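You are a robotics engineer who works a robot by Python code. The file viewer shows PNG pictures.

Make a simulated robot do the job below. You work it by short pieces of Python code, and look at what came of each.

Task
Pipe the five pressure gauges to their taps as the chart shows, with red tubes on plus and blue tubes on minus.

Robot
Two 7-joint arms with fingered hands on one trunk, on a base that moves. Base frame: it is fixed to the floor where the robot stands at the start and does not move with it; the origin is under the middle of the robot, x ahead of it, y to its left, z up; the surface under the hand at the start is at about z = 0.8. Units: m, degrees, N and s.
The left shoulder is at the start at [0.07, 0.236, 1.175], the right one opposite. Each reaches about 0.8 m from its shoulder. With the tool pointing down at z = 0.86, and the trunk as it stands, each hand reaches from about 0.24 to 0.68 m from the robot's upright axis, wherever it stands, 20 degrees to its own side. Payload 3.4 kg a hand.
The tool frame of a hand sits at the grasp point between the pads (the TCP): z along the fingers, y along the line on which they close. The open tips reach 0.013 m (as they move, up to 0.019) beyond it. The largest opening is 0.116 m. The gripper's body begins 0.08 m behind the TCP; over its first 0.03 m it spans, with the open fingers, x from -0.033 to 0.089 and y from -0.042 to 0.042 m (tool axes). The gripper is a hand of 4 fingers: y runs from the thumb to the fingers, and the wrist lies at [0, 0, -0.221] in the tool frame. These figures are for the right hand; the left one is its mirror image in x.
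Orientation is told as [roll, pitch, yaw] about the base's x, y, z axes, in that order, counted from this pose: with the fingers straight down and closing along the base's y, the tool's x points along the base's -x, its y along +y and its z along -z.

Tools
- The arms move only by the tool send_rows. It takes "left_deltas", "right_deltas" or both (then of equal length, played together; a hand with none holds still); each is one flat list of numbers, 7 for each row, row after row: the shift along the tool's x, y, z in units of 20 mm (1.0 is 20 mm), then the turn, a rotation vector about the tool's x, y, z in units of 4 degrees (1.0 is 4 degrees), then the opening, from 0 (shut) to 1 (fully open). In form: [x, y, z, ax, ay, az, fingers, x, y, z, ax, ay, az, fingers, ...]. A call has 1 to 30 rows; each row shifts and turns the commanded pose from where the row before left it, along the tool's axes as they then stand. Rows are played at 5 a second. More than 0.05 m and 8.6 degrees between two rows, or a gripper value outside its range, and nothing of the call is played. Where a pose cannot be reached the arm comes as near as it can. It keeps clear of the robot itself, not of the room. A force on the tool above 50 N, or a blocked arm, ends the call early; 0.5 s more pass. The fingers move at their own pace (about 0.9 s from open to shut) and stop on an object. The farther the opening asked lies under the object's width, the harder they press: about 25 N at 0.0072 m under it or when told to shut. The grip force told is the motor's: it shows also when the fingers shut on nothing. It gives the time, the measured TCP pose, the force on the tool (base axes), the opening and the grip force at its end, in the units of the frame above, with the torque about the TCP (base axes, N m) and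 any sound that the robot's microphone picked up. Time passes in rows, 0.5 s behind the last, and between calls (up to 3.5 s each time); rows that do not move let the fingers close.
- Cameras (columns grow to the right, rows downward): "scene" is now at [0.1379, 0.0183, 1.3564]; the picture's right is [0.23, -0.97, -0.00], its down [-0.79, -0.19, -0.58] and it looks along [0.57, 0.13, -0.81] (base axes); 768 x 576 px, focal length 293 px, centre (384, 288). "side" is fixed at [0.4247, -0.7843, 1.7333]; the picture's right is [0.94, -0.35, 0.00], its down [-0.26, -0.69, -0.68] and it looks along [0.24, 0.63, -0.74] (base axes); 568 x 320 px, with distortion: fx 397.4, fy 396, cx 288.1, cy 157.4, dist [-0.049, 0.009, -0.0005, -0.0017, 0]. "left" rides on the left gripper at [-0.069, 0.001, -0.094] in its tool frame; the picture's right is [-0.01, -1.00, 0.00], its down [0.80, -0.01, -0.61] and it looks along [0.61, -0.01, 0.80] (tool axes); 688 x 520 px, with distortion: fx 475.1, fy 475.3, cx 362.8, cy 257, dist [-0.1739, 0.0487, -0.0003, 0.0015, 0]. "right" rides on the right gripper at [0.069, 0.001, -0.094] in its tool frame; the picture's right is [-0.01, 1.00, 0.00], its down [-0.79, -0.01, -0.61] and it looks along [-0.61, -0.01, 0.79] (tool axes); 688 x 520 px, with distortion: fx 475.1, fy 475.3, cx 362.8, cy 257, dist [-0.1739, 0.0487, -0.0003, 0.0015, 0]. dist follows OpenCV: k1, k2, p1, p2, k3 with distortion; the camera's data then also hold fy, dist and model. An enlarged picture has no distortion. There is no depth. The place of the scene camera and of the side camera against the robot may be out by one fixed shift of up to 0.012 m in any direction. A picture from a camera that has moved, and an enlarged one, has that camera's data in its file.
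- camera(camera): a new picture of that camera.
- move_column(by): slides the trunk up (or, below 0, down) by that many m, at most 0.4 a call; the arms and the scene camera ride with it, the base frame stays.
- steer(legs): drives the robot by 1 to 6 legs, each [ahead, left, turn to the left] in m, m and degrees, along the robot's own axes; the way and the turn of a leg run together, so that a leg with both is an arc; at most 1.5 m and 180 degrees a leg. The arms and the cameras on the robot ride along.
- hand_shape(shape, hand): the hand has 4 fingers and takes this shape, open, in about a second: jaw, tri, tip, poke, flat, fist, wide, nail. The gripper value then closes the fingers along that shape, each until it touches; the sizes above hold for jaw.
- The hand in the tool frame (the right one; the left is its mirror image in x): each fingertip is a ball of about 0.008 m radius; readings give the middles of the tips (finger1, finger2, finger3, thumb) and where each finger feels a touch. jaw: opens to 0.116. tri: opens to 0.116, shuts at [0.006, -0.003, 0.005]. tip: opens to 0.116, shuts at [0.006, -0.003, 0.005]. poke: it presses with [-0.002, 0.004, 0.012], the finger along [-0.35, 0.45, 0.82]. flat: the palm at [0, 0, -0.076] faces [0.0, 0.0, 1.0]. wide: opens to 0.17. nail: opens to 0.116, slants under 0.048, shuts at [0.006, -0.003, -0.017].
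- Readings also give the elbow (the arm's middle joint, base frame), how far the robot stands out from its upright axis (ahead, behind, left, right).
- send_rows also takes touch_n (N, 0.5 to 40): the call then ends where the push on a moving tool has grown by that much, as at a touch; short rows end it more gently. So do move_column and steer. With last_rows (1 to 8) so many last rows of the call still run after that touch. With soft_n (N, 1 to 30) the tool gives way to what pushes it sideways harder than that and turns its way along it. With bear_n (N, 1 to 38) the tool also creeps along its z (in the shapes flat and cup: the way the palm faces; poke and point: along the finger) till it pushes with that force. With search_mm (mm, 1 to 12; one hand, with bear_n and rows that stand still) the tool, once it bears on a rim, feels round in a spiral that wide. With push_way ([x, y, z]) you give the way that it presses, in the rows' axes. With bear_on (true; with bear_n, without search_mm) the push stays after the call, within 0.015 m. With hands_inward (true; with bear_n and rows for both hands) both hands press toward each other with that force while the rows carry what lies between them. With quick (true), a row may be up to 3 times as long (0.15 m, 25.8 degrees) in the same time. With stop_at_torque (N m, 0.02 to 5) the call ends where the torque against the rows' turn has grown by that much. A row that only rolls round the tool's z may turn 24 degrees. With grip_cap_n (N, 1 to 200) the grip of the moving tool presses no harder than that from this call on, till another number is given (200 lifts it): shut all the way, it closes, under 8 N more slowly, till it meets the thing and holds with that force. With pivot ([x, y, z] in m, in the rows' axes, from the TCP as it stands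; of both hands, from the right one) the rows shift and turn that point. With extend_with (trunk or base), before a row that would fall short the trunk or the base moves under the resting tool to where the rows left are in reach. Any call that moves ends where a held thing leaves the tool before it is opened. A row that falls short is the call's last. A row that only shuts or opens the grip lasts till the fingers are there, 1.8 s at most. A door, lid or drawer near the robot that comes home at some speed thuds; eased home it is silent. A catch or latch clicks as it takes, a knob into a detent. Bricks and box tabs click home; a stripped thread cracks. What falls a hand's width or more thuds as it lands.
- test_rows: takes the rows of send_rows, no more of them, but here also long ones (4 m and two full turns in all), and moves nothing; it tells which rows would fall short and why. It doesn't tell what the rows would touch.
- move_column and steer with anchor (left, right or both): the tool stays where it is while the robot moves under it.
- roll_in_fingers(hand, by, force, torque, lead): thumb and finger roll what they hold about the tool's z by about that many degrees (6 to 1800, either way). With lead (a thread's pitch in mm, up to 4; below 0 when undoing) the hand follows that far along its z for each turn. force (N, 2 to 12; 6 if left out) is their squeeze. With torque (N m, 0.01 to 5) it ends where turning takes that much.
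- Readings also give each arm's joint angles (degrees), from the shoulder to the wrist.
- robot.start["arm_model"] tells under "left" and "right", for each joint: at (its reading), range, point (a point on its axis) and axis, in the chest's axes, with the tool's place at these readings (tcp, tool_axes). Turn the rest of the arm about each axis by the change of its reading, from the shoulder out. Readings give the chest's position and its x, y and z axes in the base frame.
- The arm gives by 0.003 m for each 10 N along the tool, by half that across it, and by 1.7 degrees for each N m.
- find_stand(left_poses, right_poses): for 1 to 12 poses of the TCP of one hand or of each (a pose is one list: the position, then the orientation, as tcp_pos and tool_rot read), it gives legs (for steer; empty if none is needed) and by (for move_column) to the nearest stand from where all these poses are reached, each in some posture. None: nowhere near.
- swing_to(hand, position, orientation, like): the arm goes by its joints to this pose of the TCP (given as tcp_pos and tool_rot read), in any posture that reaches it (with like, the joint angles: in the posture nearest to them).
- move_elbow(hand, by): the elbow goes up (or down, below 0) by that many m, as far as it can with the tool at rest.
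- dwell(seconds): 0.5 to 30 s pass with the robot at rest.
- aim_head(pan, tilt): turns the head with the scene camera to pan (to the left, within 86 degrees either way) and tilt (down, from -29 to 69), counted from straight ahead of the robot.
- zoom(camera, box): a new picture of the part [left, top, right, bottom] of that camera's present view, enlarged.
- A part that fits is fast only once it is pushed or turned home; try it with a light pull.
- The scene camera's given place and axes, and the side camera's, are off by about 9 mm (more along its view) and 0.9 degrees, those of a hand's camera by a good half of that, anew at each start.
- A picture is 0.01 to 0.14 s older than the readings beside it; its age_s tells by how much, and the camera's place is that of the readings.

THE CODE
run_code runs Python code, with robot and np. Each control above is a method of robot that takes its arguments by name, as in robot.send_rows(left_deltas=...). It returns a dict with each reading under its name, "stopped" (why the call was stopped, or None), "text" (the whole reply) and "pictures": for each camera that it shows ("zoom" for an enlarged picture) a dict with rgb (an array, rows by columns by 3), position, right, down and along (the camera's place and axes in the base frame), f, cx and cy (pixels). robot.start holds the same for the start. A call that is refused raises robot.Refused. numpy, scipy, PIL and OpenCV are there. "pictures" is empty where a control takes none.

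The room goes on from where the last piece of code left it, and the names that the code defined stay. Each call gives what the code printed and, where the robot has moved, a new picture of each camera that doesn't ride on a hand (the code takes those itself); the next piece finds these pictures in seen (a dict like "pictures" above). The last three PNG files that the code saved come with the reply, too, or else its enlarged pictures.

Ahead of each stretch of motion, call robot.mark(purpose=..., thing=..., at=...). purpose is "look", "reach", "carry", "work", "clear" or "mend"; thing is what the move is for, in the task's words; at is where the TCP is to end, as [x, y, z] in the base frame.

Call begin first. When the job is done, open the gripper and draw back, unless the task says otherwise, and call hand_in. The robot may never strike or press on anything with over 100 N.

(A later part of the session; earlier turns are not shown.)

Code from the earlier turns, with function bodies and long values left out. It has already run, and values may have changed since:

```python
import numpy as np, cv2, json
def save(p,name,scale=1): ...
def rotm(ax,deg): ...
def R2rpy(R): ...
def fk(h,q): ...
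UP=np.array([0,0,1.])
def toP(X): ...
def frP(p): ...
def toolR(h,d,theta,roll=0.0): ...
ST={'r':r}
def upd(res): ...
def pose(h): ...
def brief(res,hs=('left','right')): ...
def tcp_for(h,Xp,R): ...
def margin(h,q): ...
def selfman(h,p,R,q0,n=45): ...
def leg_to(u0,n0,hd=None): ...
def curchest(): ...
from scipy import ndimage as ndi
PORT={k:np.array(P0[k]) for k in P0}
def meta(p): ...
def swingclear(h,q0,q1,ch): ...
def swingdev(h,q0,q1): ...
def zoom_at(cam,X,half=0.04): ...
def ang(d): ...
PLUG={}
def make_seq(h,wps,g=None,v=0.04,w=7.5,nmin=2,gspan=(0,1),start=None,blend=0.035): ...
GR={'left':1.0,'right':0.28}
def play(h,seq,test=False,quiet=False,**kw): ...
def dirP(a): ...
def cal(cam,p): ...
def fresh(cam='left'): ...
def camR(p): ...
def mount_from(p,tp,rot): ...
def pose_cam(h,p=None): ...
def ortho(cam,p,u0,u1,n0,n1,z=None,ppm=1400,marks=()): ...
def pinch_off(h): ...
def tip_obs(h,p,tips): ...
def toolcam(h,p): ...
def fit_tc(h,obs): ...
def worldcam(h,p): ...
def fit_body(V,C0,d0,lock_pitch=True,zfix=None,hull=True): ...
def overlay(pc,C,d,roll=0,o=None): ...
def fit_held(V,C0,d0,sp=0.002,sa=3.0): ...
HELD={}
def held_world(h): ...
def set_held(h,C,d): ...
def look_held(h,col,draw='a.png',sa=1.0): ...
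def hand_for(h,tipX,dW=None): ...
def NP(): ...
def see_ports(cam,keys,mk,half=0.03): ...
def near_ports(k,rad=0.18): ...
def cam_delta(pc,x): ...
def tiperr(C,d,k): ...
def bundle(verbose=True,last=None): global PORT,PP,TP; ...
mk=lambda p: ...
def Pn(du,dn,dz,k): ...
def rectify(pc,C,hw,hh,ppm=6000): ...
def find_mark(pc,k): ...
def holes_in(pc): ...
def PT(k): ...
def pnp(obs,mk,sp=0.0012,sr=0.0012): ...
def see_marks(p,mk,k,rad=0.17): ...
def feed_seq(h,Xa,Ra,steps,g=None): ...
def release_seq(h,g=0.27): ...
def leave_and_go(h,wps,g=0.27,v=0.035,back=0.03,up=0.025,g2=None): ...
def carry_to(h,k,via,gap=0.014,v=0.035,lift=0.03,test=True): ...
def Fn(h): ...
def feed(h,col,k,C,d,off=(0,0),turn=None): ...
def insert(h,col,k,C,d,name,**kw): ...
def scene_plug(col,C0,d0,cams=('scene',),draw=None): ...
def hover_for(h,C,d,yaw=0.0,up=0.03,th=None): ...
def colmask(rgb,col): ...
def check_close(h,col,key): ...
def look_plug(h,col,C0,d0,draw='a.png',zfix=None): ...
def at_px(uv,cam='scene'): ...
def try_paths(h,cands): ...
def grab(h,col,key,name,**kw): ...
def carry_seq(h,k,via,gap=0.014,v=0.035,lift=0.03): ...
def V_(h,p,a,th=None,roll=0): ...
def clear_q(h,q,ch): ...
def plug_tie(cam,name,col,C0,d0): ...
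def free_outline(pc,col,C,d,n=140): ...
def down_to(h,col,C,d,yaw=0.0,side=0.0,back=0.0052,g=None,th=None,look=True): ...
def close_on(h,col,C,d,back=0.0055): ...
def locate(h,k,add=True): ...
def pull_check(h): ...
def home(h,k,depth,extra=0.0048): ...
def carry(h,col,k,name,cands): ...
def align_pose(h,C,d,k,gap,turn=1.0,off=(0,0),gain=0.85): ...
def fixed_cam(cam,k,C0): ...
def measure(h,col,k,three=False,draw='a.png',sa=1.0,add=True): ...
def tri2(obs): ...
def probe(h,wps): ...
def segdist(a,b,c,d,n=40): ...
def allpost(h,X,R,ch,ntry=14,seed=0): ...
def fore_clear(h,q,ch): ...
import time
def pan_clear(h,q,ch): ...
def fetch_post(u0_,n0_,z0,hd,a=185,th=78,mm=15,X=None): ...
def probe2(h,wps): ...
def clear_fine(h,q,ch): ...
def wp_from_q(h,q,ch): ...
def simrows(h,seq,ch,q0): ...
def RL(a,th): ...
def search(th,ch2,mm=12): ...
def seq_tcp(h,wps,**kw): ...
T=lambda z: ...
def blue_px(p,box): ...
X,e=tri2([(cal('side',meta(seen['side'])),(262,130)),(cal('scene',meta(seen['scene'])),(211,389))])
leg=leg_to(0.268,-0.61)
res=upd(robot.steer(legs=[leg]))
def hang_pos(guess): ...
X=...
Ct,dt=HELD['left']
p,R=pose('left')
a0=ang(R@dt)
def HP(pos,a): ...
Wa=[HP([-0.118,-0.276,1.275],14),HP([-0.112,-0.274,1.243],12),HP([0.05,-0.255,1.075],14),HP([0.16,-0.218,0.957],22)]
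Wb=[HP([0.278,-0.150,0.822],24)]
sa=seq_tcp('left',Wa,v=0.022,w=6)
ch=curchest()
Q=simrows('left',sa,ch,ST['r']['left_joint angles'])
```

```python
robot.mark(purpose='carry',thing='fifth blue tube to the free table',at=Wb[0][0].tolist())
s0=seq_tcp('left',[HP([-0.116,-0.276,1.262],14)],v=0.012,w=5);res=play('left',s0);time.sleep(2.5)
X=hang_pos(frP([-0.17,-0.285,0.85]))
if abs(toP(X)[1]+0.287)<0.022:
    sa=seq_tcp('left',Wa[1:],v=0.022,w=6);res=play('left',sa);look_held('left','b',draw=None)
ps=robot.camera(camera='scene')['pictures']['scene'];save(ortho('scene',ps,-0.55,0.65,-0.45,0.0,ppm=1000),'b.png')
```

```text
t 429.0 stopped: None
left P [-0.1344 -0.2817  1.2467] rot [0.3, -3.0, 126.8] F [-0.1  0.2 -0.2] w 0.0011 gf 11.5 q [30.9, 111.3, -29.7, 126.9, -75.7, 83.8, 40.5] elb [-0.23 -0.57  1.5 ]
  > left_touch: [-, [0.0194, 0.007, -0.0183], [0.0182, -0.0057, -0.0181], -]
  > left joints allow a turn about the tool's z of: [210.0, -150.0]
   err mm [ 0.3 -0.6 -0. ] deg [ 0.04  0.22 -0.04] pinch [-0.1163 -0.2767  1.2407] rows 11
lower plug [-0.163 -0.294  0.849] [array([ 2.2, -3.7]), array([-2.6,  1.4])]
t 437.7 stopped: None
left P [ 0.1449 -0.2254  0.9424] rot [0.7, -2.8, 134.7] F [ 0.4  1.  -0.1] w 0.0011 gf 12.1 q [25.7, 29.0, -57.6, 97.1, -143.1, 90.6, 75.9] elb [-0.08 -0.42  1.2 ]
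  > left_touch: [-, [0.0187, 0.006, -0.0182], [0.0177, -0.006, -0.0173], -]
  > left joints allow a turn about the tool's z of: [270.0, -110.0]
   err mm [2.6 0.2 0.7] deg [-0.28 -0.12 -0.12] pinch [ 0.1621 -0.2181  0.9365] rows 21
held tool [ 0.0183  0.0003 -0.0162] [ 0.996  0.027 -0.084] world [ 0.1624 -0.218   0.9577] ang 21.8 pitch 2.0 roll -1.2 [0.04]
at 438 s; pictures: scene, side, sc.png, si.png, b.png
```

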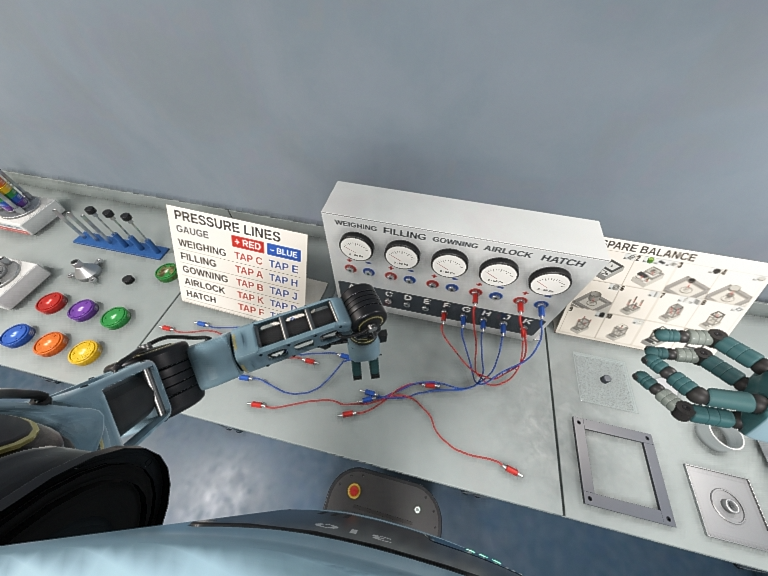

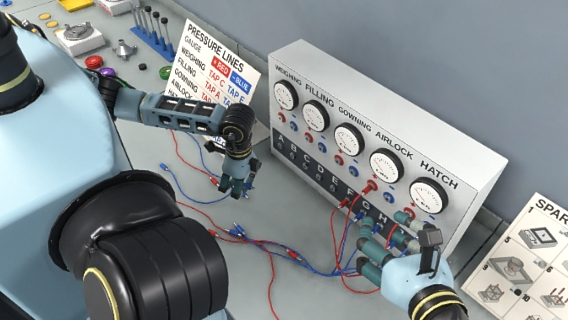

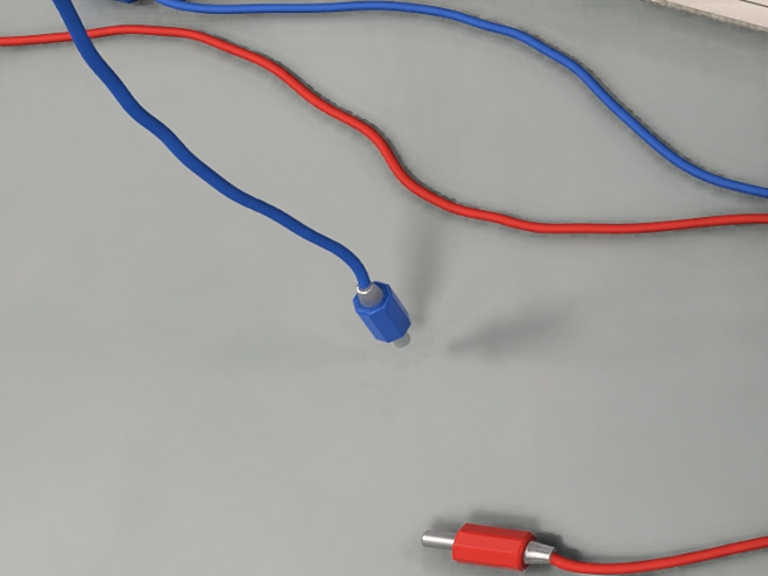

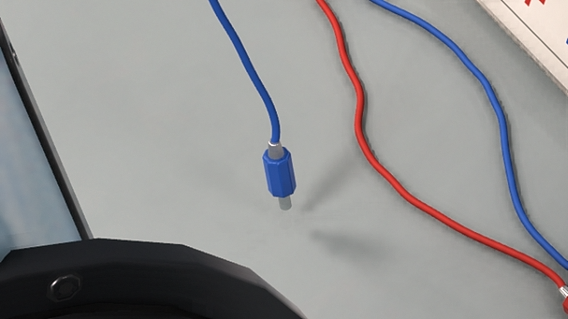

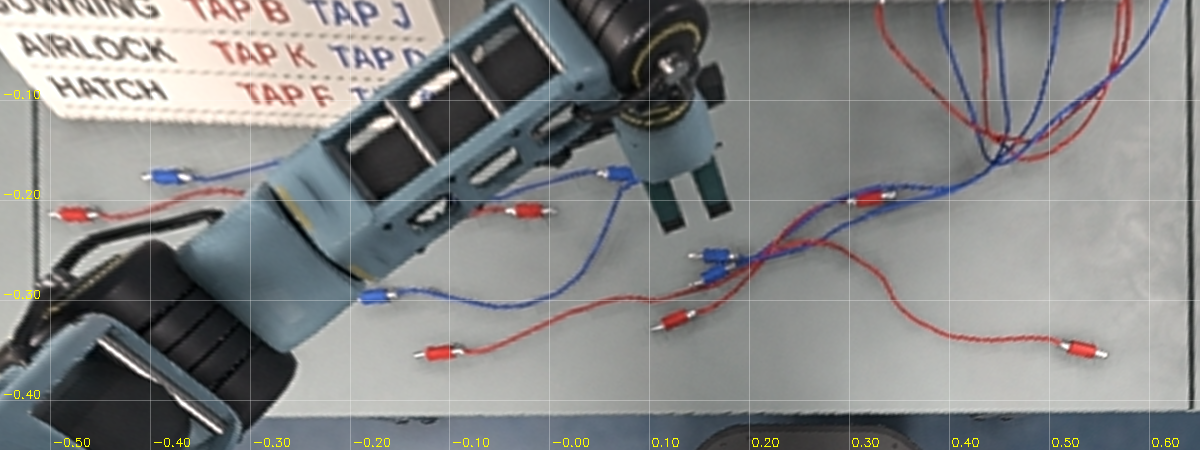

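```python
Ct,dt=HELD['left'];p,R=pose('left');a0=ang(R@dt)
sb=seq_tcp('left',[HP([0.235,-0.172,0.845],25),HP([0.248,-0.165,0.822],25)],v=0.02,w=6)
sc=[HP([0.25,-0.164,z],25)+(0.0,) for z in (0.816,0.812,0.810,0.8085,0.807,0.8055)]
t=play('left',sb+sc,test=True);print(t)
if t.startswith('every'):
    res=play('left',sb);res=play('left',sc,touch_n=2.5);look_held('left','b',draw='a.png')
    ps=robot.camera(camera='scene')['pictures']['scene'];save(ortho('scene',ps,-0.55,0.65,-0.45,0.0,ppm=1000),'b.png')
```

```text
left hand would fall short: row 11 (row 11: the arm is stretched; short by 0.003 m and 0.0 degrees; the last pose is in reach with the trunk moved by -0.1 m; with extend_with the robot looks for a place from which the rows are in reach)
left fingertips at the last pose, as now bent (base frame): [[0.588, -0.212, 0.81], [0.613, -0.241, 0.809], [0.629, -0.223, 0.808], [0.597, -0.202, 0.81]]
at 438 s; pictures: scene, side
```

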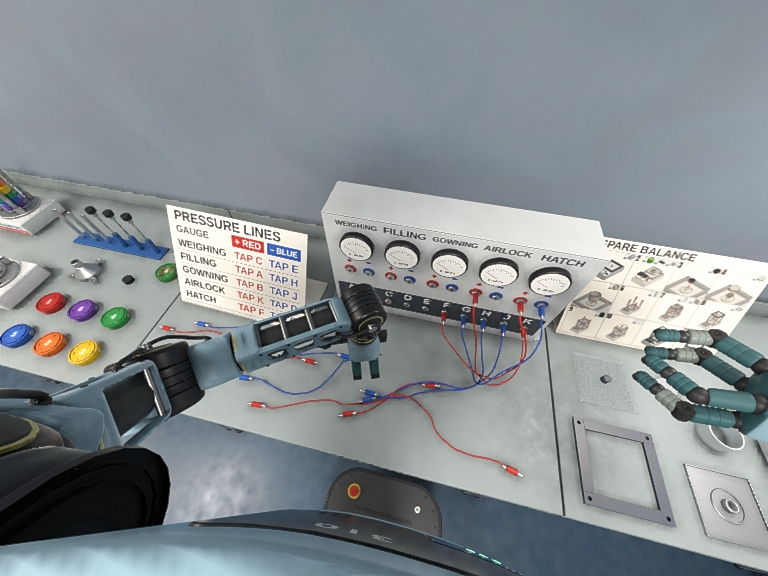

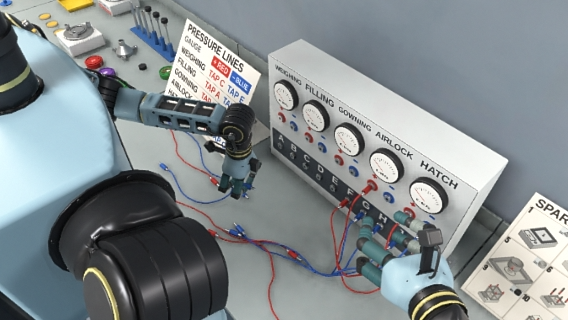

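```python
sb=seq_tcp('left',[HP([0.215,-0.176,0.85],25),HP([0.225,-0.170,0.822],25)],v=0.02,w=6)
sc=[HP([0.227,-0.169,z],25)+(0.0,) for z in (0.816,0.812,0.810,0.8085,0.807,0.8055)]
t=play('left',sb+sc,test=True);print(t)
if t.startswith('every'):
    robot.mark(purpose='carry',thing='fifth blue tube to the free table',at=sc[3][0].tolist())
    res=play('left',sb);res=play('left',sc,touch_n=2.5);look_held('left','b',draw='a.png')
    ps=robot.camera(camera='scene')['pictures']['scene'];save(ortho('scene',ps,-0.55,0.65,-0.45,0.0,ppm=1000),'b.png')
```

```text
every row is in reach
left fingertips at the last pose, as now bent (base frame): [[0.575, -0.192, 0.81], [0.6, -0.221, 0.808], [0.616, -0.203, 0.808], [0.584, -0.182, 0.81]]
t 440.0 stopped: None
left P [ 0.2074 -0.1777  0.8078] rot [0.5, -2.5, 137.8] F [ 0.2 -0.4  0.2] w 0.0011 gf 12.7 q [34.6, -0.4, -65.0, 38.1, -144.6, 62.6, 67.4] elb [ 0.06 -0.37  1.2 ]
  > left_touch: [-, [0.0188, 0.006, -0.0175], [0.0173, -0.0064, -0.0182], -]
  > left joints allow a turn about the tool's z of: [240.0, -110.0]
   err mm [-0.4  0.8  1.1] deg [ 0.31 -0.18 -0.11] pinch [ 0.2243 -0.1694  0.802 ] rows 9
t 441.8 stopped: stopped in row 6 (left hand): the force on the tool changed by as much as was asked; the commanded pose now lies on the row's line, as far along as the tool got
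left P [ 0.2106 -0.1776  0.7918] rot [1.0, -2.8, 138.2] F [-0.1 -0.3  0.7] w 0.001 gf 12.3 q [37.0, -7.7, -64.1, 22.6, -142.7, 56.4, 62.5] elb [ 0.1  -0.37  1.21]
  > left_touch: [-, [0.0192, 0.007, -0.0185], [0.019, -0.0066, -0.0175], -]
  > left joints allow a turn about the tool's z of: [240.0, -110.0]
  > stopped in row 6 (left hand): the force on the tool changed by as much as was asked; the commanded pose now lies on the row's line, as far along as the tool got
   err mm [ 0.7 -0.2  1.6] deg [-0.27 -0.13  0.32] pinch [ 0.2273 -0.1692  0.7859] rows 6
held tool [ 0.018   0.0003 -0.0167] [ 0.995  0.029 -0.09 ] world [ 0.2273 -0.1692  0.8076] ang 25.2 pitch 2.4 roll -1.1 [0.04]
at 442 s; pictures: scene, side, a.png, b.png
```

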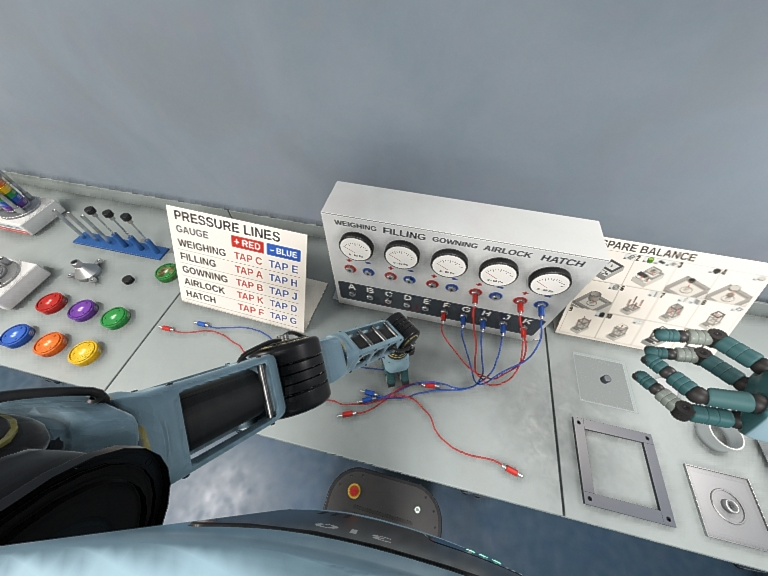

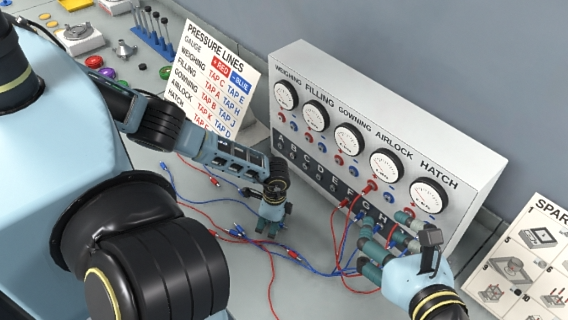

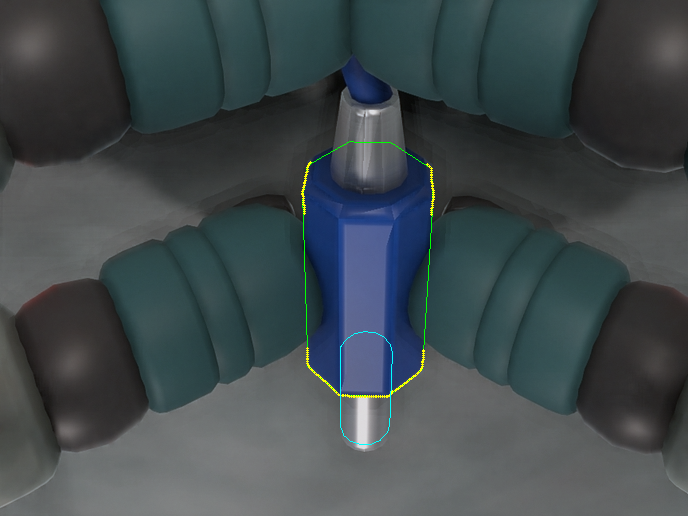

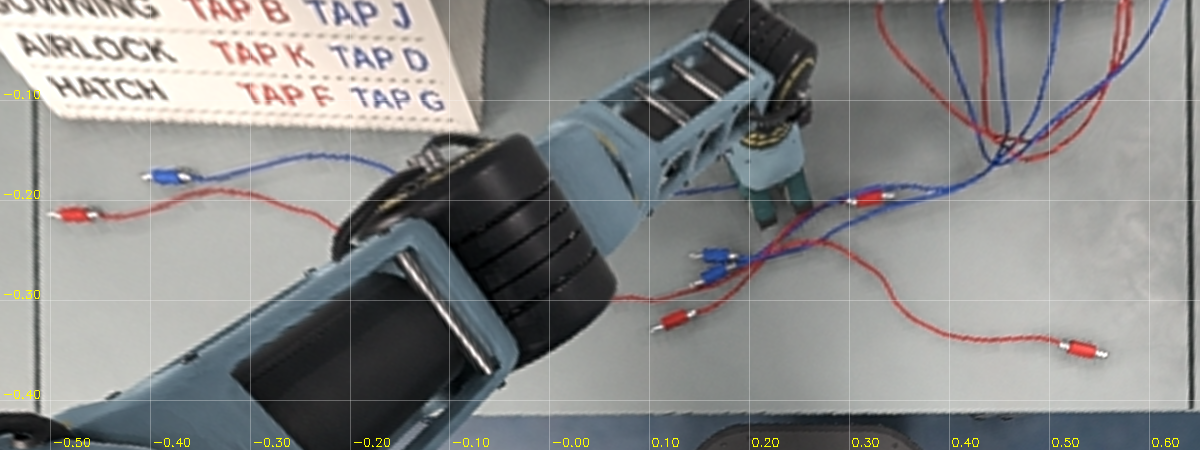

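```python
ch=curchest();qn=np.array(ST['r']['left_joint angles']);p,R=pose('left');dzc=ch[0][2]-1.175
Cb=frP([0.227,-0.169,0.8064]);db=dirP(25)
def std_post(h,Xp,Rg,ch,seed):
    X=tcp_for(h,Xp,Rg);return [q for q in selfman(h,ch[1].T@(X-ch[0]),ch[1].T@Rg,seed,25) if margin(h,q)>15]
Xh,Rh=hover_for('left',Cb,db,up=0.05);tq=std_post('left',Xh+UP*dzc,Rh,ch,[-2,54,4,132,97,-70,51])
for q in sorted(tq,key=lambda q:q[1])[::3]: print(q.round(0),toP(ch[0]+ch[1]@fk('left',q)[2][3]).round(2))
for end in ([0.2,-0.19,0.95],[0.2,-0.19,1.05],[0.25,-0.17,1.05],[0.15,-0.22,1.0]):
    s=seq_tcp('left',[(p+UP*0.04,R),(frP(end),R)],v=0.035);q1=simrows('left',s,ch,qn)[-1]
    r=[(swingdev('left',q1,q),swingclear('left',q1,q,ch).round(3).tolist(),q.round(0).tolist()) for q in sorted(tq,key=lambda q:q[1])[::3]]
    print(end,q1.round(0));[print('   ',x) for x in r]
```

```text
[-10.  -4.   4. 116.  62. -77.  21.] [ 0.05 -0.56  1.14]
[-10.   9.  -4. 116.  69. -66.  27.] [-0.01 -0.56  1.15]
[ -9.  23. -11. 116.  76. -55.  31.] [-0.07 -0.55  1.16]
[ -5.  35. -20. 116.  82. -43.  34.] [-0.11 -0.53  1.19]
[  2.  46. -31. 116.  89. -32.  35.] [-0.15 -0.51  1.22]
[ 11.  54. -43. 116.  97. -23.  34.] [-0.17 -0.48  1.25]
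[ 22.  59. -56. 116. 106. -16.  30.] [-0.19 -0.47  1.27]
[ 31.  61. -67. 116. 117. -12.  23.] [-0.19 -0.45  1.29]
[ 39.  62. -76. 116. 130.  -9.  12.] [-0.19 -0.44  1.31]
[ 45.  63. -82. 116. 144.  -7.  -1.] [-0.2  -0.43  1.31]
[0.2, -0.19, 0.95] [  35.   18.  -62.   84. -141.   91.   80.]
    ((0.239, 0.0), [0.0, 0.136], [-10.0, -4.0, 4.0, 116.0, 62.0, -77.0, 21.0])
    ((0.208, 0.0), [0.0, 0.133], [-10.0, 9.0, -4.0, 116.0, 69.0, -66.0, 27.0])
    ((0.18, 0.0), [0.0, 0.13], [-9.0, 23.0, -11.0, 116.0, 76.0, -55.0, 31.0])
    ((0.164, 0.0), [0.0, 0.128], [-5.0, 35.0, -20.0, 116.0, 82.0, -43.0, 34.0])
    ((0.156, 0.0), [0.0, 0.127], [2.0, 46.0, -31.0, 116.0, 89.0, -32.0, 35.0])
    ((0.154, 0.0), [0.0, 0.127], [11.0, 54.0, -43.0, 116.0, 97.0, -23.0, 34.0])
    ((0.157, 0.0), [0.0, 0.128], [22.0, 59.0, -56.0, 116.0, 106.0, -16.0, 30.0])
    ((0.162, 0.0), [0.0, 0.128], [31.0, 61.0, -67.0, 116.0, 117.0, -12.0, 23.0])
    ((0.169, 0.0), [0.0, 0.129], [39.0, 62.0, -76.0, 116.0, 130.0, -9.0, 12.0])
    ((0.175, 0.0), [0.0, 0.129], [45.0, 63.0, -82.0, 116.0, 144.0, -7.0, -1.0])
[0.2, -0.19, 1.05] [  39.   20.  -57.   97. -136.  106.   85.]
    ((0.299, 0.0), [0.0, 0.232], [-10.0, -4.0, 4.0, 116.0, 62.0, -77.0, 21.0])
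    ((0.269, 0.0), [0.0, 0.228], [-10.0, 9.0, -4.0, 116.0, 69.0, -66.0, 27.0])
    ((0.243, 0.0), [0.0, 0.226], [-9.0, 23.0, -11.0, 116.0, 76.0, -55.0, 31.0])
    ((0.221, 0.0), [0.0, 0.223], [-5.0, 35.0, -20.0, 116.0, 82.0, -43.0, 34.0])
    ((0.209, 0.001), [0.003, 0.22], [2.0, 46.0, -31.0, 116.0, 89.0, -32.0, 35.0])
    ((0.206, 0.001), [0.007, 0.218], [11.0, 54.0, -43.0, 116.0, 97.0, -23.0, 34.0])
    ((0.212, 0.001), [0.01, 0.218], [22.0, 59.0, -56.0, 116.0, 106.0, -16.0, 30.0])
    ((0.222, 0.001), [0.012, 0.219], [31.0, 61.0, -67.0, 116.0, 117.0, -12.0, 23.0])
    ((0.233, 0.0), [0.013, 0.22], [39.0, 62.0, -76.0, 116.0, 130.0, -9.0, 12.0])
    ((0.244, 0.0), [0.013, 0.221], [45.0, 63.0, -82.0, 116.0, 144.0, -7.0, -1.0])
[0.25, -0.17, 1.05] [  44.    9.  -58.   85. -138.  105.   84.]
    ((0.308, 0.0), [0.0, 0.231], [-10.0, -4.0, 4.0, 116.0, 62.0, -77.0, 21.0])
    ((0.278, 0.0), [0.0, 0.227], [-10.0, 9.0, -4.0, 116.0, 69.0, -66.0, 27.0])
    ((0.25, 0.0), [0.0, 0.224], [-9.0, 23.0, -11.0, 116.0, 76.0, -55.0, 31.0])
    ((0.227, 0.0), [0.0, 0.221], [-5.0, 35.0, -20.0, 116.0, 82.0, -43.0, 34.0])
    ((0.212, 0.002), [0.0, 0.217], [2.0, 46.0, -31.0, 116.0, 89.0, -32.0, 35.0])
    ((0.208, 0.003), [0.002, 0.215], [11.0, 54.0, -43.0, 116.0, 97.0, -23.0, 34.0])
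    ((0.212, 0.002), [0.006, 0.216], [22.0, 59.0, -56.0, 116.0, 106.0, -16.0, 30.0])
    ((0.221, 0.002), [0.008, 0.217], [31.0, 61.0, -67.0, 116.0, 117.0, -12.0, 23.0])
    ((0.231, 0.001), [0.008, 0.218], [39.0, 62.0, -76.0, 116.0, 130.0, -9.0, 12.0])
    ((0.241, 0.0), [0.009, 0.22], [45.0, 63.0, -82.0, 116.0, 144.0, -7.0, -1.0])
[0.15, -0.22, 1.0] [  31.   31.  -58.  104. -137.   98.   83.]
    ((0.258, 0.0), [0.0, 0.185], [-10.0, -4.0, 4.0, 116.0, 62.0, -77.0, 21.0])
    ((0.228, 0.0), [0.0, 0.182], [-10.0, 9.0, -4.0, 116.0, 69.0, -66.0, 27.0])
    ((0.201, 0.0), [0.0, 0.179], [-9.0, 23.0, -11.0, 116.0, 76.0, -55.0, 31.0])
    ((0.18, 0.0), [0.0, 0.178], [-5.0, 35.0, -20.0, 116.0, 82.0, -43.0, 34.0])
    ((0.169, 0.0), [0.0, 0.177], [2.0, 46.0, -31.0, 116.0, 89.0, -32.0, 35.0])
    ((0.17, 0.0), [0.005, 0.175], [11.0, 54.0, -43.0, 116.0, 97.0, -23.0, 34.0])
    ((0.178, 0.0), [0.011, 0.175], [22.0, 59.0, -56.0, 116.0, 106.0, -16.0, 30.0])
    ((0.19, 0.0), [0.014, 0.176], [31.0, 61.0, -67.0, 116.0, 117.0, -12.0, 23.0])
    ((0.201, 0.0), [0.012, 0.177], [39.0, 62.0, -76.0, 116.0, 130.0, -9.0, 12.0])
    ((0.211, 0.0), [0.008, 0.177], [45.0, 63.0, -82.0, 116.0, 144.0, -7.0, -1.0])
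at 442 s; pictures: none, as the robot has not moved
```

```python
out=[]
starts=[]
for end in ([0.1,-0.25,0.9],[0.05,-0.27,0.9],[0.12,-0.3,0.9],[0.18,-0.27,0.9],[0.1,-0.25,0.95]):
    s=seq_tcp('left',[(p+UP*0.04,R),(frP(end),R)],v=0.035);starts.append((end,simrows('left',s,ch,qn)[-1]))
for tg,a,th in (([0.15,-0.22,1.12],20,30),([0.12,-0.24,1.12],15,30),([0.17,-0.25,1.12],15,30),([0.10,-0.22,1.12],15,35)):
    tq=std_post('left',frP(tg),toolR('left',dirP(a),th),ch,[-2,54,4,132,97,-70,51])
    for end,q1 in starts:
        for q in tq[::2]:
            if q[5]>-25: continue
            dv=swingdev('left',q1,q)
            if dv[0]<0.185:
                c=swingclear('left',q1,q,ch);out.append((round(c[0],3),round(c[1],3),dv,end,tg,a,th,q.round(0).tolist()))
out.sort(key=lambda x:-x[0])
for o in out[:14]: print(o)
```

```text
(np.float64(0.042), np.float64(0.084), (0.166, 0.0), [0.12, -0.3, 0.9], [0.12, -0.24, 1.12], 15, 30, [63.0, 85.0, -97.0, 125.0, 140.0, -26.0, 3.0])
(np.float64(0.04), np.float64(0.084), (0.164, 0.0), [0.12, -0.3, 0.9], [0.12, -0.24, 1.12], 15, 30, [53.0, 85.0, -87.0, 125.0, 139.0, -27.0, 4.0])
(np.float64(0.038), np.float64(0.083), (0.162, 0.0), [0.12, -0.3, 0.9], [0.12, -0.24, 1.12], 15, 30, [43.0, 85.0, -77.0, 125.0, 137.0, -27.0, 5.0])
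(np.float64(0.037), np.float64(0.083), (0.159, 0.0), [0.12, -0.3, 0.9], [0.12, -0.24, 1.12], 15, 30, [34.0, 84.0, -67.0, 125.0, 135.0, -28.0, 7.0])
(np.float64(0.035), np.float64(0.082), (0.156, 0.0), [0.12, -0.3, 0.9], [0.12, -0.24, 1.12], 15, 30, [24.0, 84.0, -57.0, 125.0, 133.0, -29.0, 8.0])
(np.float64(0.034), np.float64(0.133), (0.155, 0.0), [0.1, -0.25, 0.95], [0.12, -0.24, 1.12], 15, 30, [63.0, 85.0, -97.0, 125.0, 140.0, -26.0, 3.0])
(np.float64(0.033), np.float64(0.082), (0.152, 0.0), [0.12, -0.3, 0.9], [0.12, -0.24, 1.12], 15, 30, [15.0, 83.0, -47.0, 125.0, 131.0, -29.0, 10.0])
(np.float64(0.033), np.float64(0.132), (0.153, 0.0), [0.1, -0.25, 0.95], [0.12, -0.24, 1.12], 15, 30, [53.0, 85.0, -87.0, 125.0, 139.0, -27.0, 4.0])
(np.float64(0.032), np.float64(0.083), (0.15, 0.0), [0.12, -0.3, 0.9], [0.15, -0.22, 1.12], 20, 30, [12.0, 75.0, -42.0, 126.0, 107.0, -27.0, 34.0])
(np.float64(0.032), np.float64(0.131), (0.134, 0.0), [0.1, -0.25, 0.95], [0.15, -0.22, 1.12], 20, 30, [12.0, 75.0, -42.0, 126.0, 107.0, -27.0, 34.0])
(np.float64(0.032), np.float64(0.087), (0.126, 0.0), [0.05, -0.27, 0.9], [0.12, -0.24, 1.12], 15, 30, [63.0, 85.0, -97.0, 125.0, 140.0, -26.0, 3.0])
(np.float64(0.032), np.float64(0.132), (0.15, 0.0), [0.1, -0.25, 0.95], [0.12, -0.24, 1.12], 15, 30, [43.0, 85.0, -77.0, 125.0, 137.0, -27.0, 5.0])
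(np.float64(0.031), np.float64(0.081), (0.148, 0.0), [0.12, -0.3, 0.9], [0.12, -0.24, 1.12], 15, 30, [6.0, 82.0, -37.0, 125.0, 128.0, -31.0, 12.0])
(np.float64(0.031), np.float64(0.131), (0.146, 0.0), [0.1, -0.25, 0.95], [0.12, -0.24, 1.12], 15, 30, [34.0, 84.0, -67.0, 125.0, 135.0, -28.0, 7.0])
at 442 s; pictures: none, as the robot has not moved
```

```python
p,R=pose('left')
s=[(p+UP*0.0005,R,0.16),(p+UP*0.001,R,0.24),(p+UP*0.004,R,0.24)];GR['left']=0.24
s+=make_seq('left',[(p+UP*0.045+R@pinch_off('left'),R),(frP([0.1,-0.25,0.95])+R@pinch_off('left'),R)],start=(p+UP*0.004+R@pinch_off('left'),R),v=0.035,g=0.24)
print(play('left',s,test=True).split('\n')[0])
robot.mark(purpose='clear',thing='fifth blue tube on the table',at=s[-1][0].tolist())
res=play('left',s,grip_cap_n=200)
ch=curchest();q1=np.array(res['left_joint angles']);Rt=toolR('left',dirP(20),30);Xt=frP([0.15,-0.22,1.12])
tq=std_post('left',Xt,Rt,ch,[12,75,-42,126,107,-27,34]);qt=min(tq,key=lambda q:abs(q[0]-10));print(qt.round(0),swingdev('left',q1,qt),swingclear('left',q1,qt,ch))
ps=robot.camera(camera='scene')['pictures']['scene'];save(ortho('scene',ps,-0.55,0.65,-0.45,0.0,ppm=1000),'b.png');save(robot.camera(camera='left')['pictures']['left'],'a.png')
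```

```text
every row is in reach
t 445.4 stopped: None
left P [ 0.1002 -0.2499  0.9517] rot [0.7, -2.7, 138.2] F [-0.2 -0.9  0. ] w 0.028 gf 0.0 q [26.2, 41.5, -61.1, 106.3, -137.1, 86.7, 82.0] elb [-0.12 -0.43  1.23]
  > left joints allow a turn about the tool's z of: [270.0, -110.0]
   err mm [0.2 0.1 1.7] deg [ 0.31  0.05 -0.01] pinch [ 0.1169 -0.2415  0.9458] rows 11
[  8.  73. -37. 126. 105. -29.  35.] (0.134, 0.0) [0.03124999 0.13299458]
at 445 s; pictures: scene, side, b.png, a.png
```

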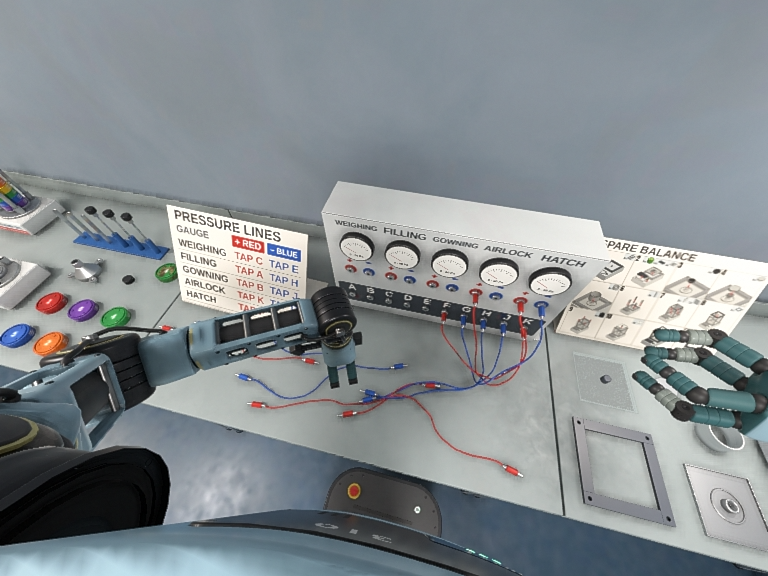

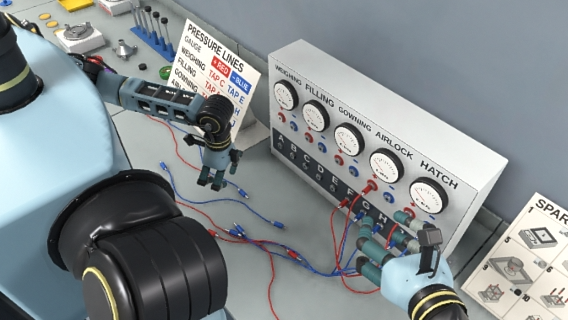

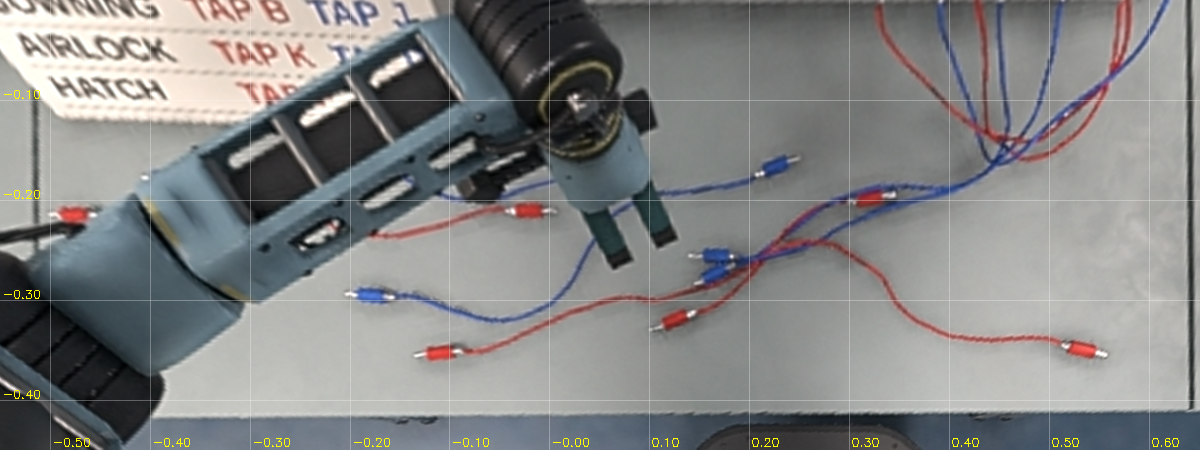

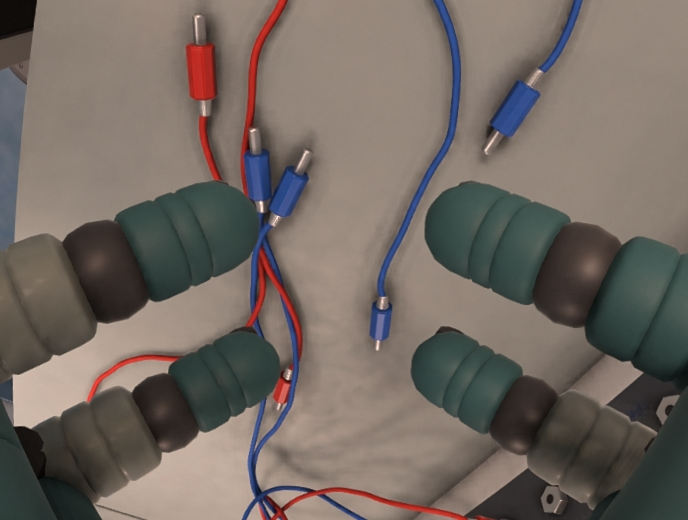

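```python
robot.mark(purpose='reach',thing='blue tube for tap E',at=tcp_for('left',Xt,Rt).tolist())
res=upd(robot.swing_to(hand='left',position=tcp_for('left',Xt,Rt).tolist(),orientation=[float(x) for x in R2rpy(Rt)],like=[float(x) for x in qt]));brief(res,('left',))
q1=np.array(res['left_joint angles'])
if q1[5]<0:
    res=upd(robot.hand_shape(shape='jaw',hand='left'));GR['left']=1.0
    robot.mark(purpose='reach',thing='blue tube for tap E',at=(pose('left')[0]-UP*0.243).tolist())
    res=upd(robot.move_column(by=float(1.175-res['chest position'][2])));brief(res);print(toP(res['chest position']))
    save(robot.camera(camera='left')['pictures']['left'],'a.png')
```

```text
t 450.4 stopped: None
left P [ 0.1551 -0.2159  1.1384] rot [0.2, -59.8, -49.0] F [-0.3  0.2  0.1] w 0.0281 gf 0.1 q [7.1, 72.6, -36.4, 126.3, 104.6, -29.0, 34.9] elb [-0.22 -0.51  1.32]
t 454.9 stopped: None
left P [ 0.1551 -0.2174  0.8947] rot [0.2, -59.8, -49.0] F [-0.6 -0.2  0.2] w 0.1158 gf 0.0 q [6.5, 72.5, -35.8, 126.3, 104.5, -29.1, 34.9] elb [-0.22 -0.51  1.08]
right P [ 0.5545 -0.2462  1.0027] rot [-0.7, 70.1, -99.4] F [ 0.6  0.7 -0.1] w 0.0303 gf 0.0 q [-25.3, 28.7, 42.8, 126.8, 107.4, -84.4, 32.0] elb [ 0.66 -0.62  0.96]
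[ 0.27206836 -0.60864604  1.1762    ]
at 455 s; pictures: scene, side, a.png
```

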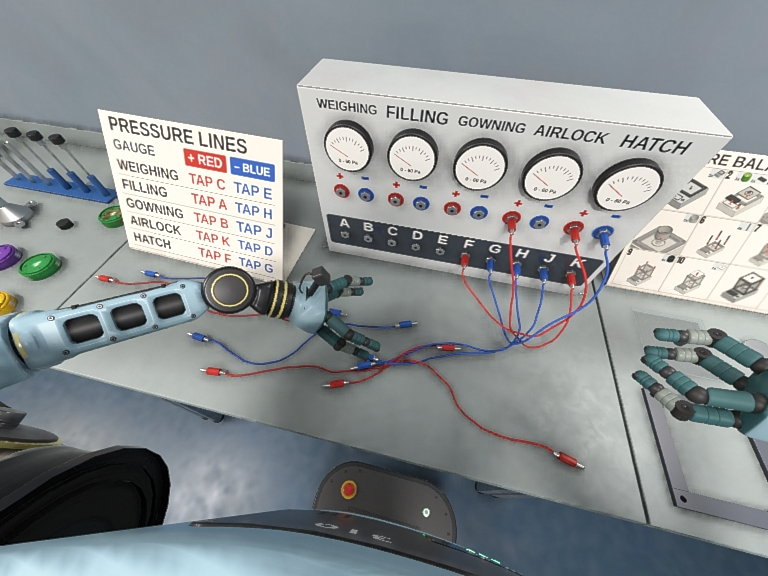

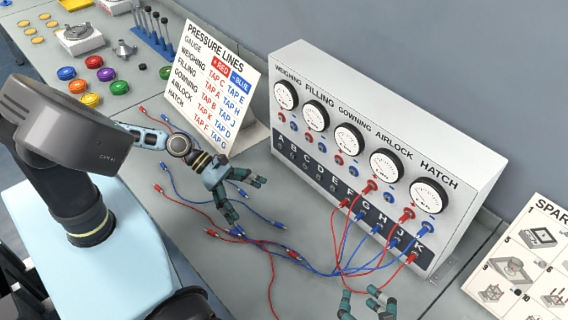

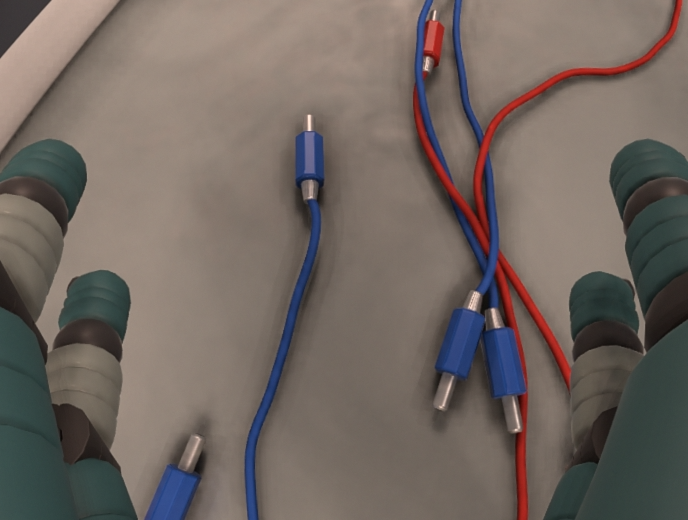

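```python
C,d=look_plug('left','b',frP([0.227,-0.167,0.8064]),dirP(25),draw=None);PLUG['b5R']=(C,d)
Xh,Rh=hover_for('left',C,d,up=0.025)
s=make_seq('left',[(Xh,Rh)],g=0.27,v=0.02,nmin=5,gspan=(0,0.8))
# whole chain test
HELD['left']=(np.array([0.0168,0.0003,0.0085]),np.array([-0.342,0,0.94]))
Xe,Re=hand_for('left',PORT['E']+NP()*0.0135)
chain=make_seq('left',[(Xh,Rh),(C-d*0.006,Rh),(C+UP*0.04,Rh),V_('left',[0.265,-0.10,0.875],75),(Xe,Re)],v=0.05,w=12)
print(play('left',chain,test=True).split('\n')[0])
robot.mark(purpose='reach',thing='blue tube for tap E',at=tcp_for('left',C-d*0.006,Rh).tolist())
res=play('left',s)
ok=grab('left','b','b5R','blue tube for tap E');print(ok)
```

```text
plug [ 0.2272 -0.1686  0.8061] ang 23.3 roll 2.5 res [0.03]
every row is in reach
t 456.6 stopped: None
left P [ 0.2189 -0.1717  0.8525] rot [0.2, -70.1, -45.2] F [-0.1  1.1 -0.7] w 0.034 gf 5.3 q [8.9, 49.2, -41.3, 110.5, 101.1, -26.4, 25.0] elb [-0.16 -0.49  0.99]
  > left joints allow a turn about the tool's z of: [200.0, -190.0]
   err mm [-0.8  0.1  0.9] deg [ 0.1  -0.06  0.28] pinch [ 0.2173 -0.1724  0.8329] rows 6
plug [ 0.2265 -0.1687  0.8066] ang 23.8 roll 5.7 res [0.03]
t 459.0 stopped: stopped in row 8 (left hand): the force on the tool changed by as much as was asked; the commanded pose now lies on the row's line, as far along as the tool got
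left P [ 0.2243 -0.1715  0.8265] rot [0.1, -70.0, -45.1] F [ 0.5 -0.2  0.6] w 0.0313 gf 0.0 q [7.6, 45.2, -41.3, 105.8, 102.7, -27.3, 19.1] elb [-0.15 -0.5   0.98]
  > left_touch: [-, -, [0.0235, -0.0255, 0.0112], -]
  > left joints allow a turn about the tool's z of: [190.0, -190.0]
  > stopped in row 8 (left hand): the force on the tool changed by as much as was asked; the commanded pose now lies on the row's line, as far along as the tool got
   err mm [ 0.9 -1.4  4.4] deg [ 0.03  0.01 -0.18] pinch [ 0.2226 -0.1722  0.8069] rows 11
plug [ 0.2266 -0.1697  0.8059] ang 23.6 roll 3.9 res [0.03]
 plug centre from pinch: along 4.7 side 0.7 up -1.1
t 464.7 stopped: None
left P [ 0.2241 -0.1717  0.8261] rot [0.1, -70.0, -45.1] F [-0.1 -0.3  0.1] w 0.0147 gf 25.6 q [7.5, 45.3, -41.2, 105.8, 102.8, -27.3, 19.0] elb [-0.15 -0.5   0.98]
  > left_touch: [-, [0.0186, 0.0076, 0.0024], [0.0176, -0.0061, 0.0017], -]
  > left joints allow a turn about the tool's z of: [190.0, -190.0]
   err mm [-0.2 -0.2 -0.4] deg [0. 0. 0.] pinch [ 0.2224 -0.1724  0.8065] rows 2
[[-0.0187, 0.0038, -0.0011], [0.0191, 0.0115, 0.002], [0.0196, -0.0109, 0.0014], [-0.0186, -0.0059, -0.0002]]
held tool [0.0176 0.0007 0.0089] [-0.338 -0.007  0.941] world [ 0.2259 -0.1701  0.8065] ang 23.2 pitch -0.2 roll 1.9 [0.03]
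True
at 465 s; pictures: scene, side, a.png, b.png, c.png
```

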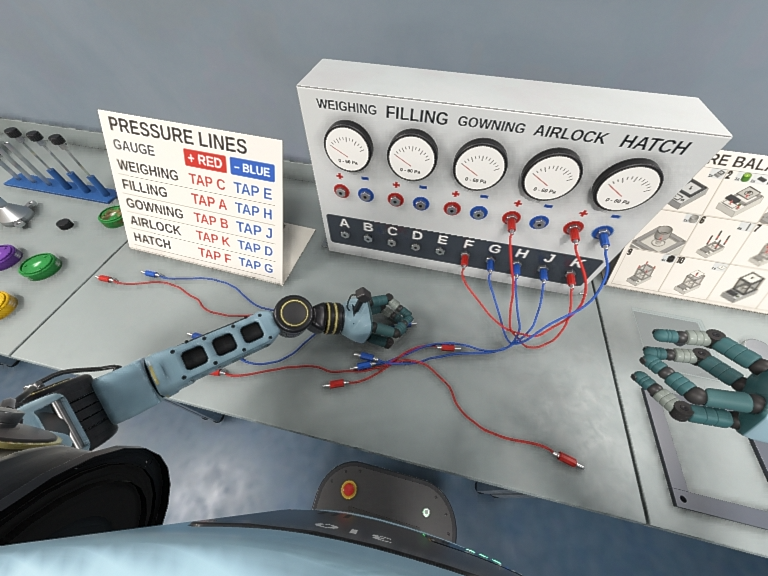

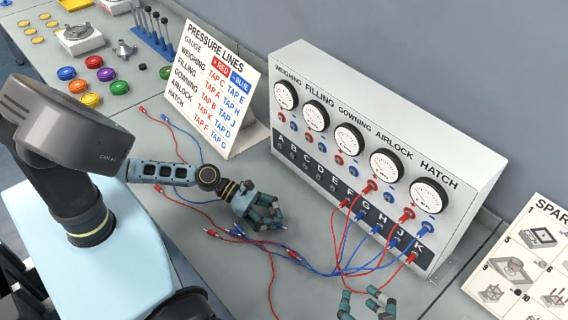

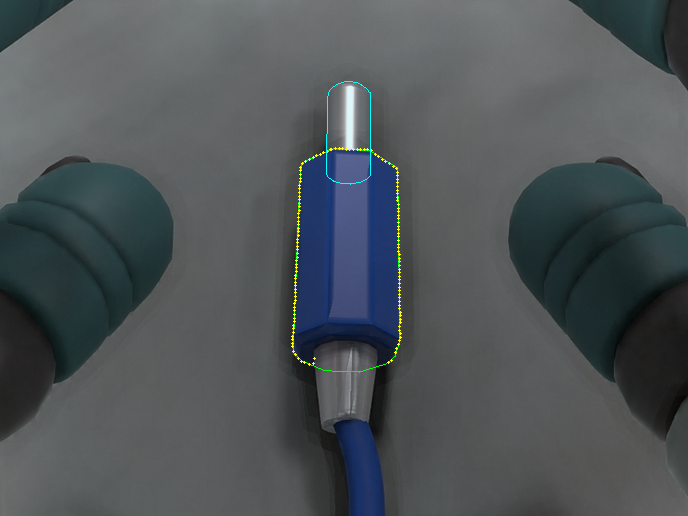

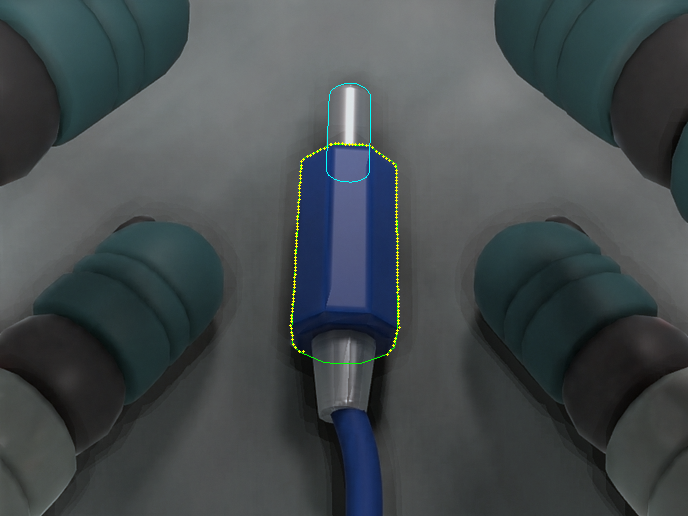

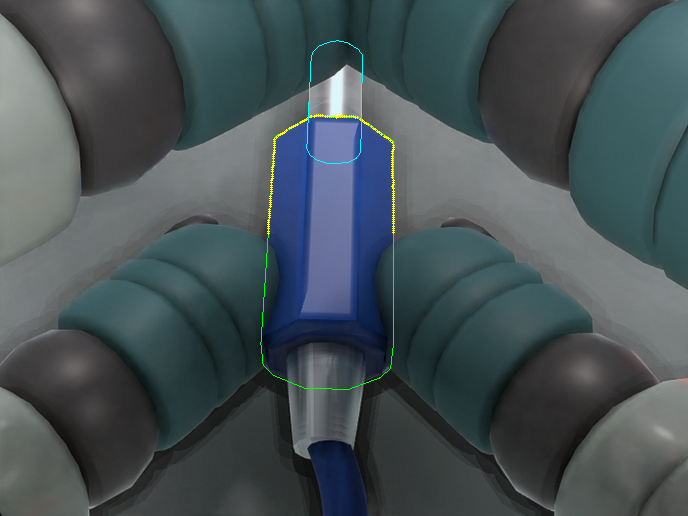

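```python
C,d=carry('left','b','E','blue tube to tap E',[carry_seq('left','E',[V_('left',[0.265,-0.125,0.868],62)]),carry_seq('left','E',[V_('left',[0.26,-0.10,0.87],60)])])
```

```text
path 0 12 rows
t 470.4 stopped: None
left P [ 0.2702 -0.0522  0.8951] rot [-0.2, -70.0, 22.4] F [-0.6  0.3  0.3] w 0.0146 gf 24.9 q [46.6, 17.6, -82.3, 98.9, 158.6, 79.8, -3.2] elb [-0.02 -0.34  0.99]
  > left_touch: [-, [0.0191, 0.0071, 0.0019], [0.0186, -0.005, 0.002], -]
  > left joints allow a turn about the tool's z of: [170.0, -190.0]
   err mm [ 0.1 -0.1  1.2] deg [-0.22 -0.07  0.26] pinch [ 0.2702 -0.054   0.8755] rows 12
[[-0.0187, 0.0038, -0.0011], [0.0191, 0.0115, 0.002], [0.0196, -0.0109, 0.0014], [-0.0188, -0.0057, 0.0009]]
 hand pnp [0.02 0.04 0.05] [ 0.65 -1.43  1.97] {'C': 0.03, 'D': 0.06, 'mD': 0.04, 'mE': 0.04, 'mF': 0.03}
 hand view: tip [  1.47 -11.5    0.61] [ 1.18 -0.3 ] roll -0.8 [0.01]
 all views: tip [  1.46 -11.24   0.17] [ 1.2  -0.55] roll -1.3 [0.01, 0.04, 2.44]
 held [0.0173 0.0007 0.0094] [-0.333 -0.026  0.943]
at 476 s; pictures: scene, side, a.png, b.png
```

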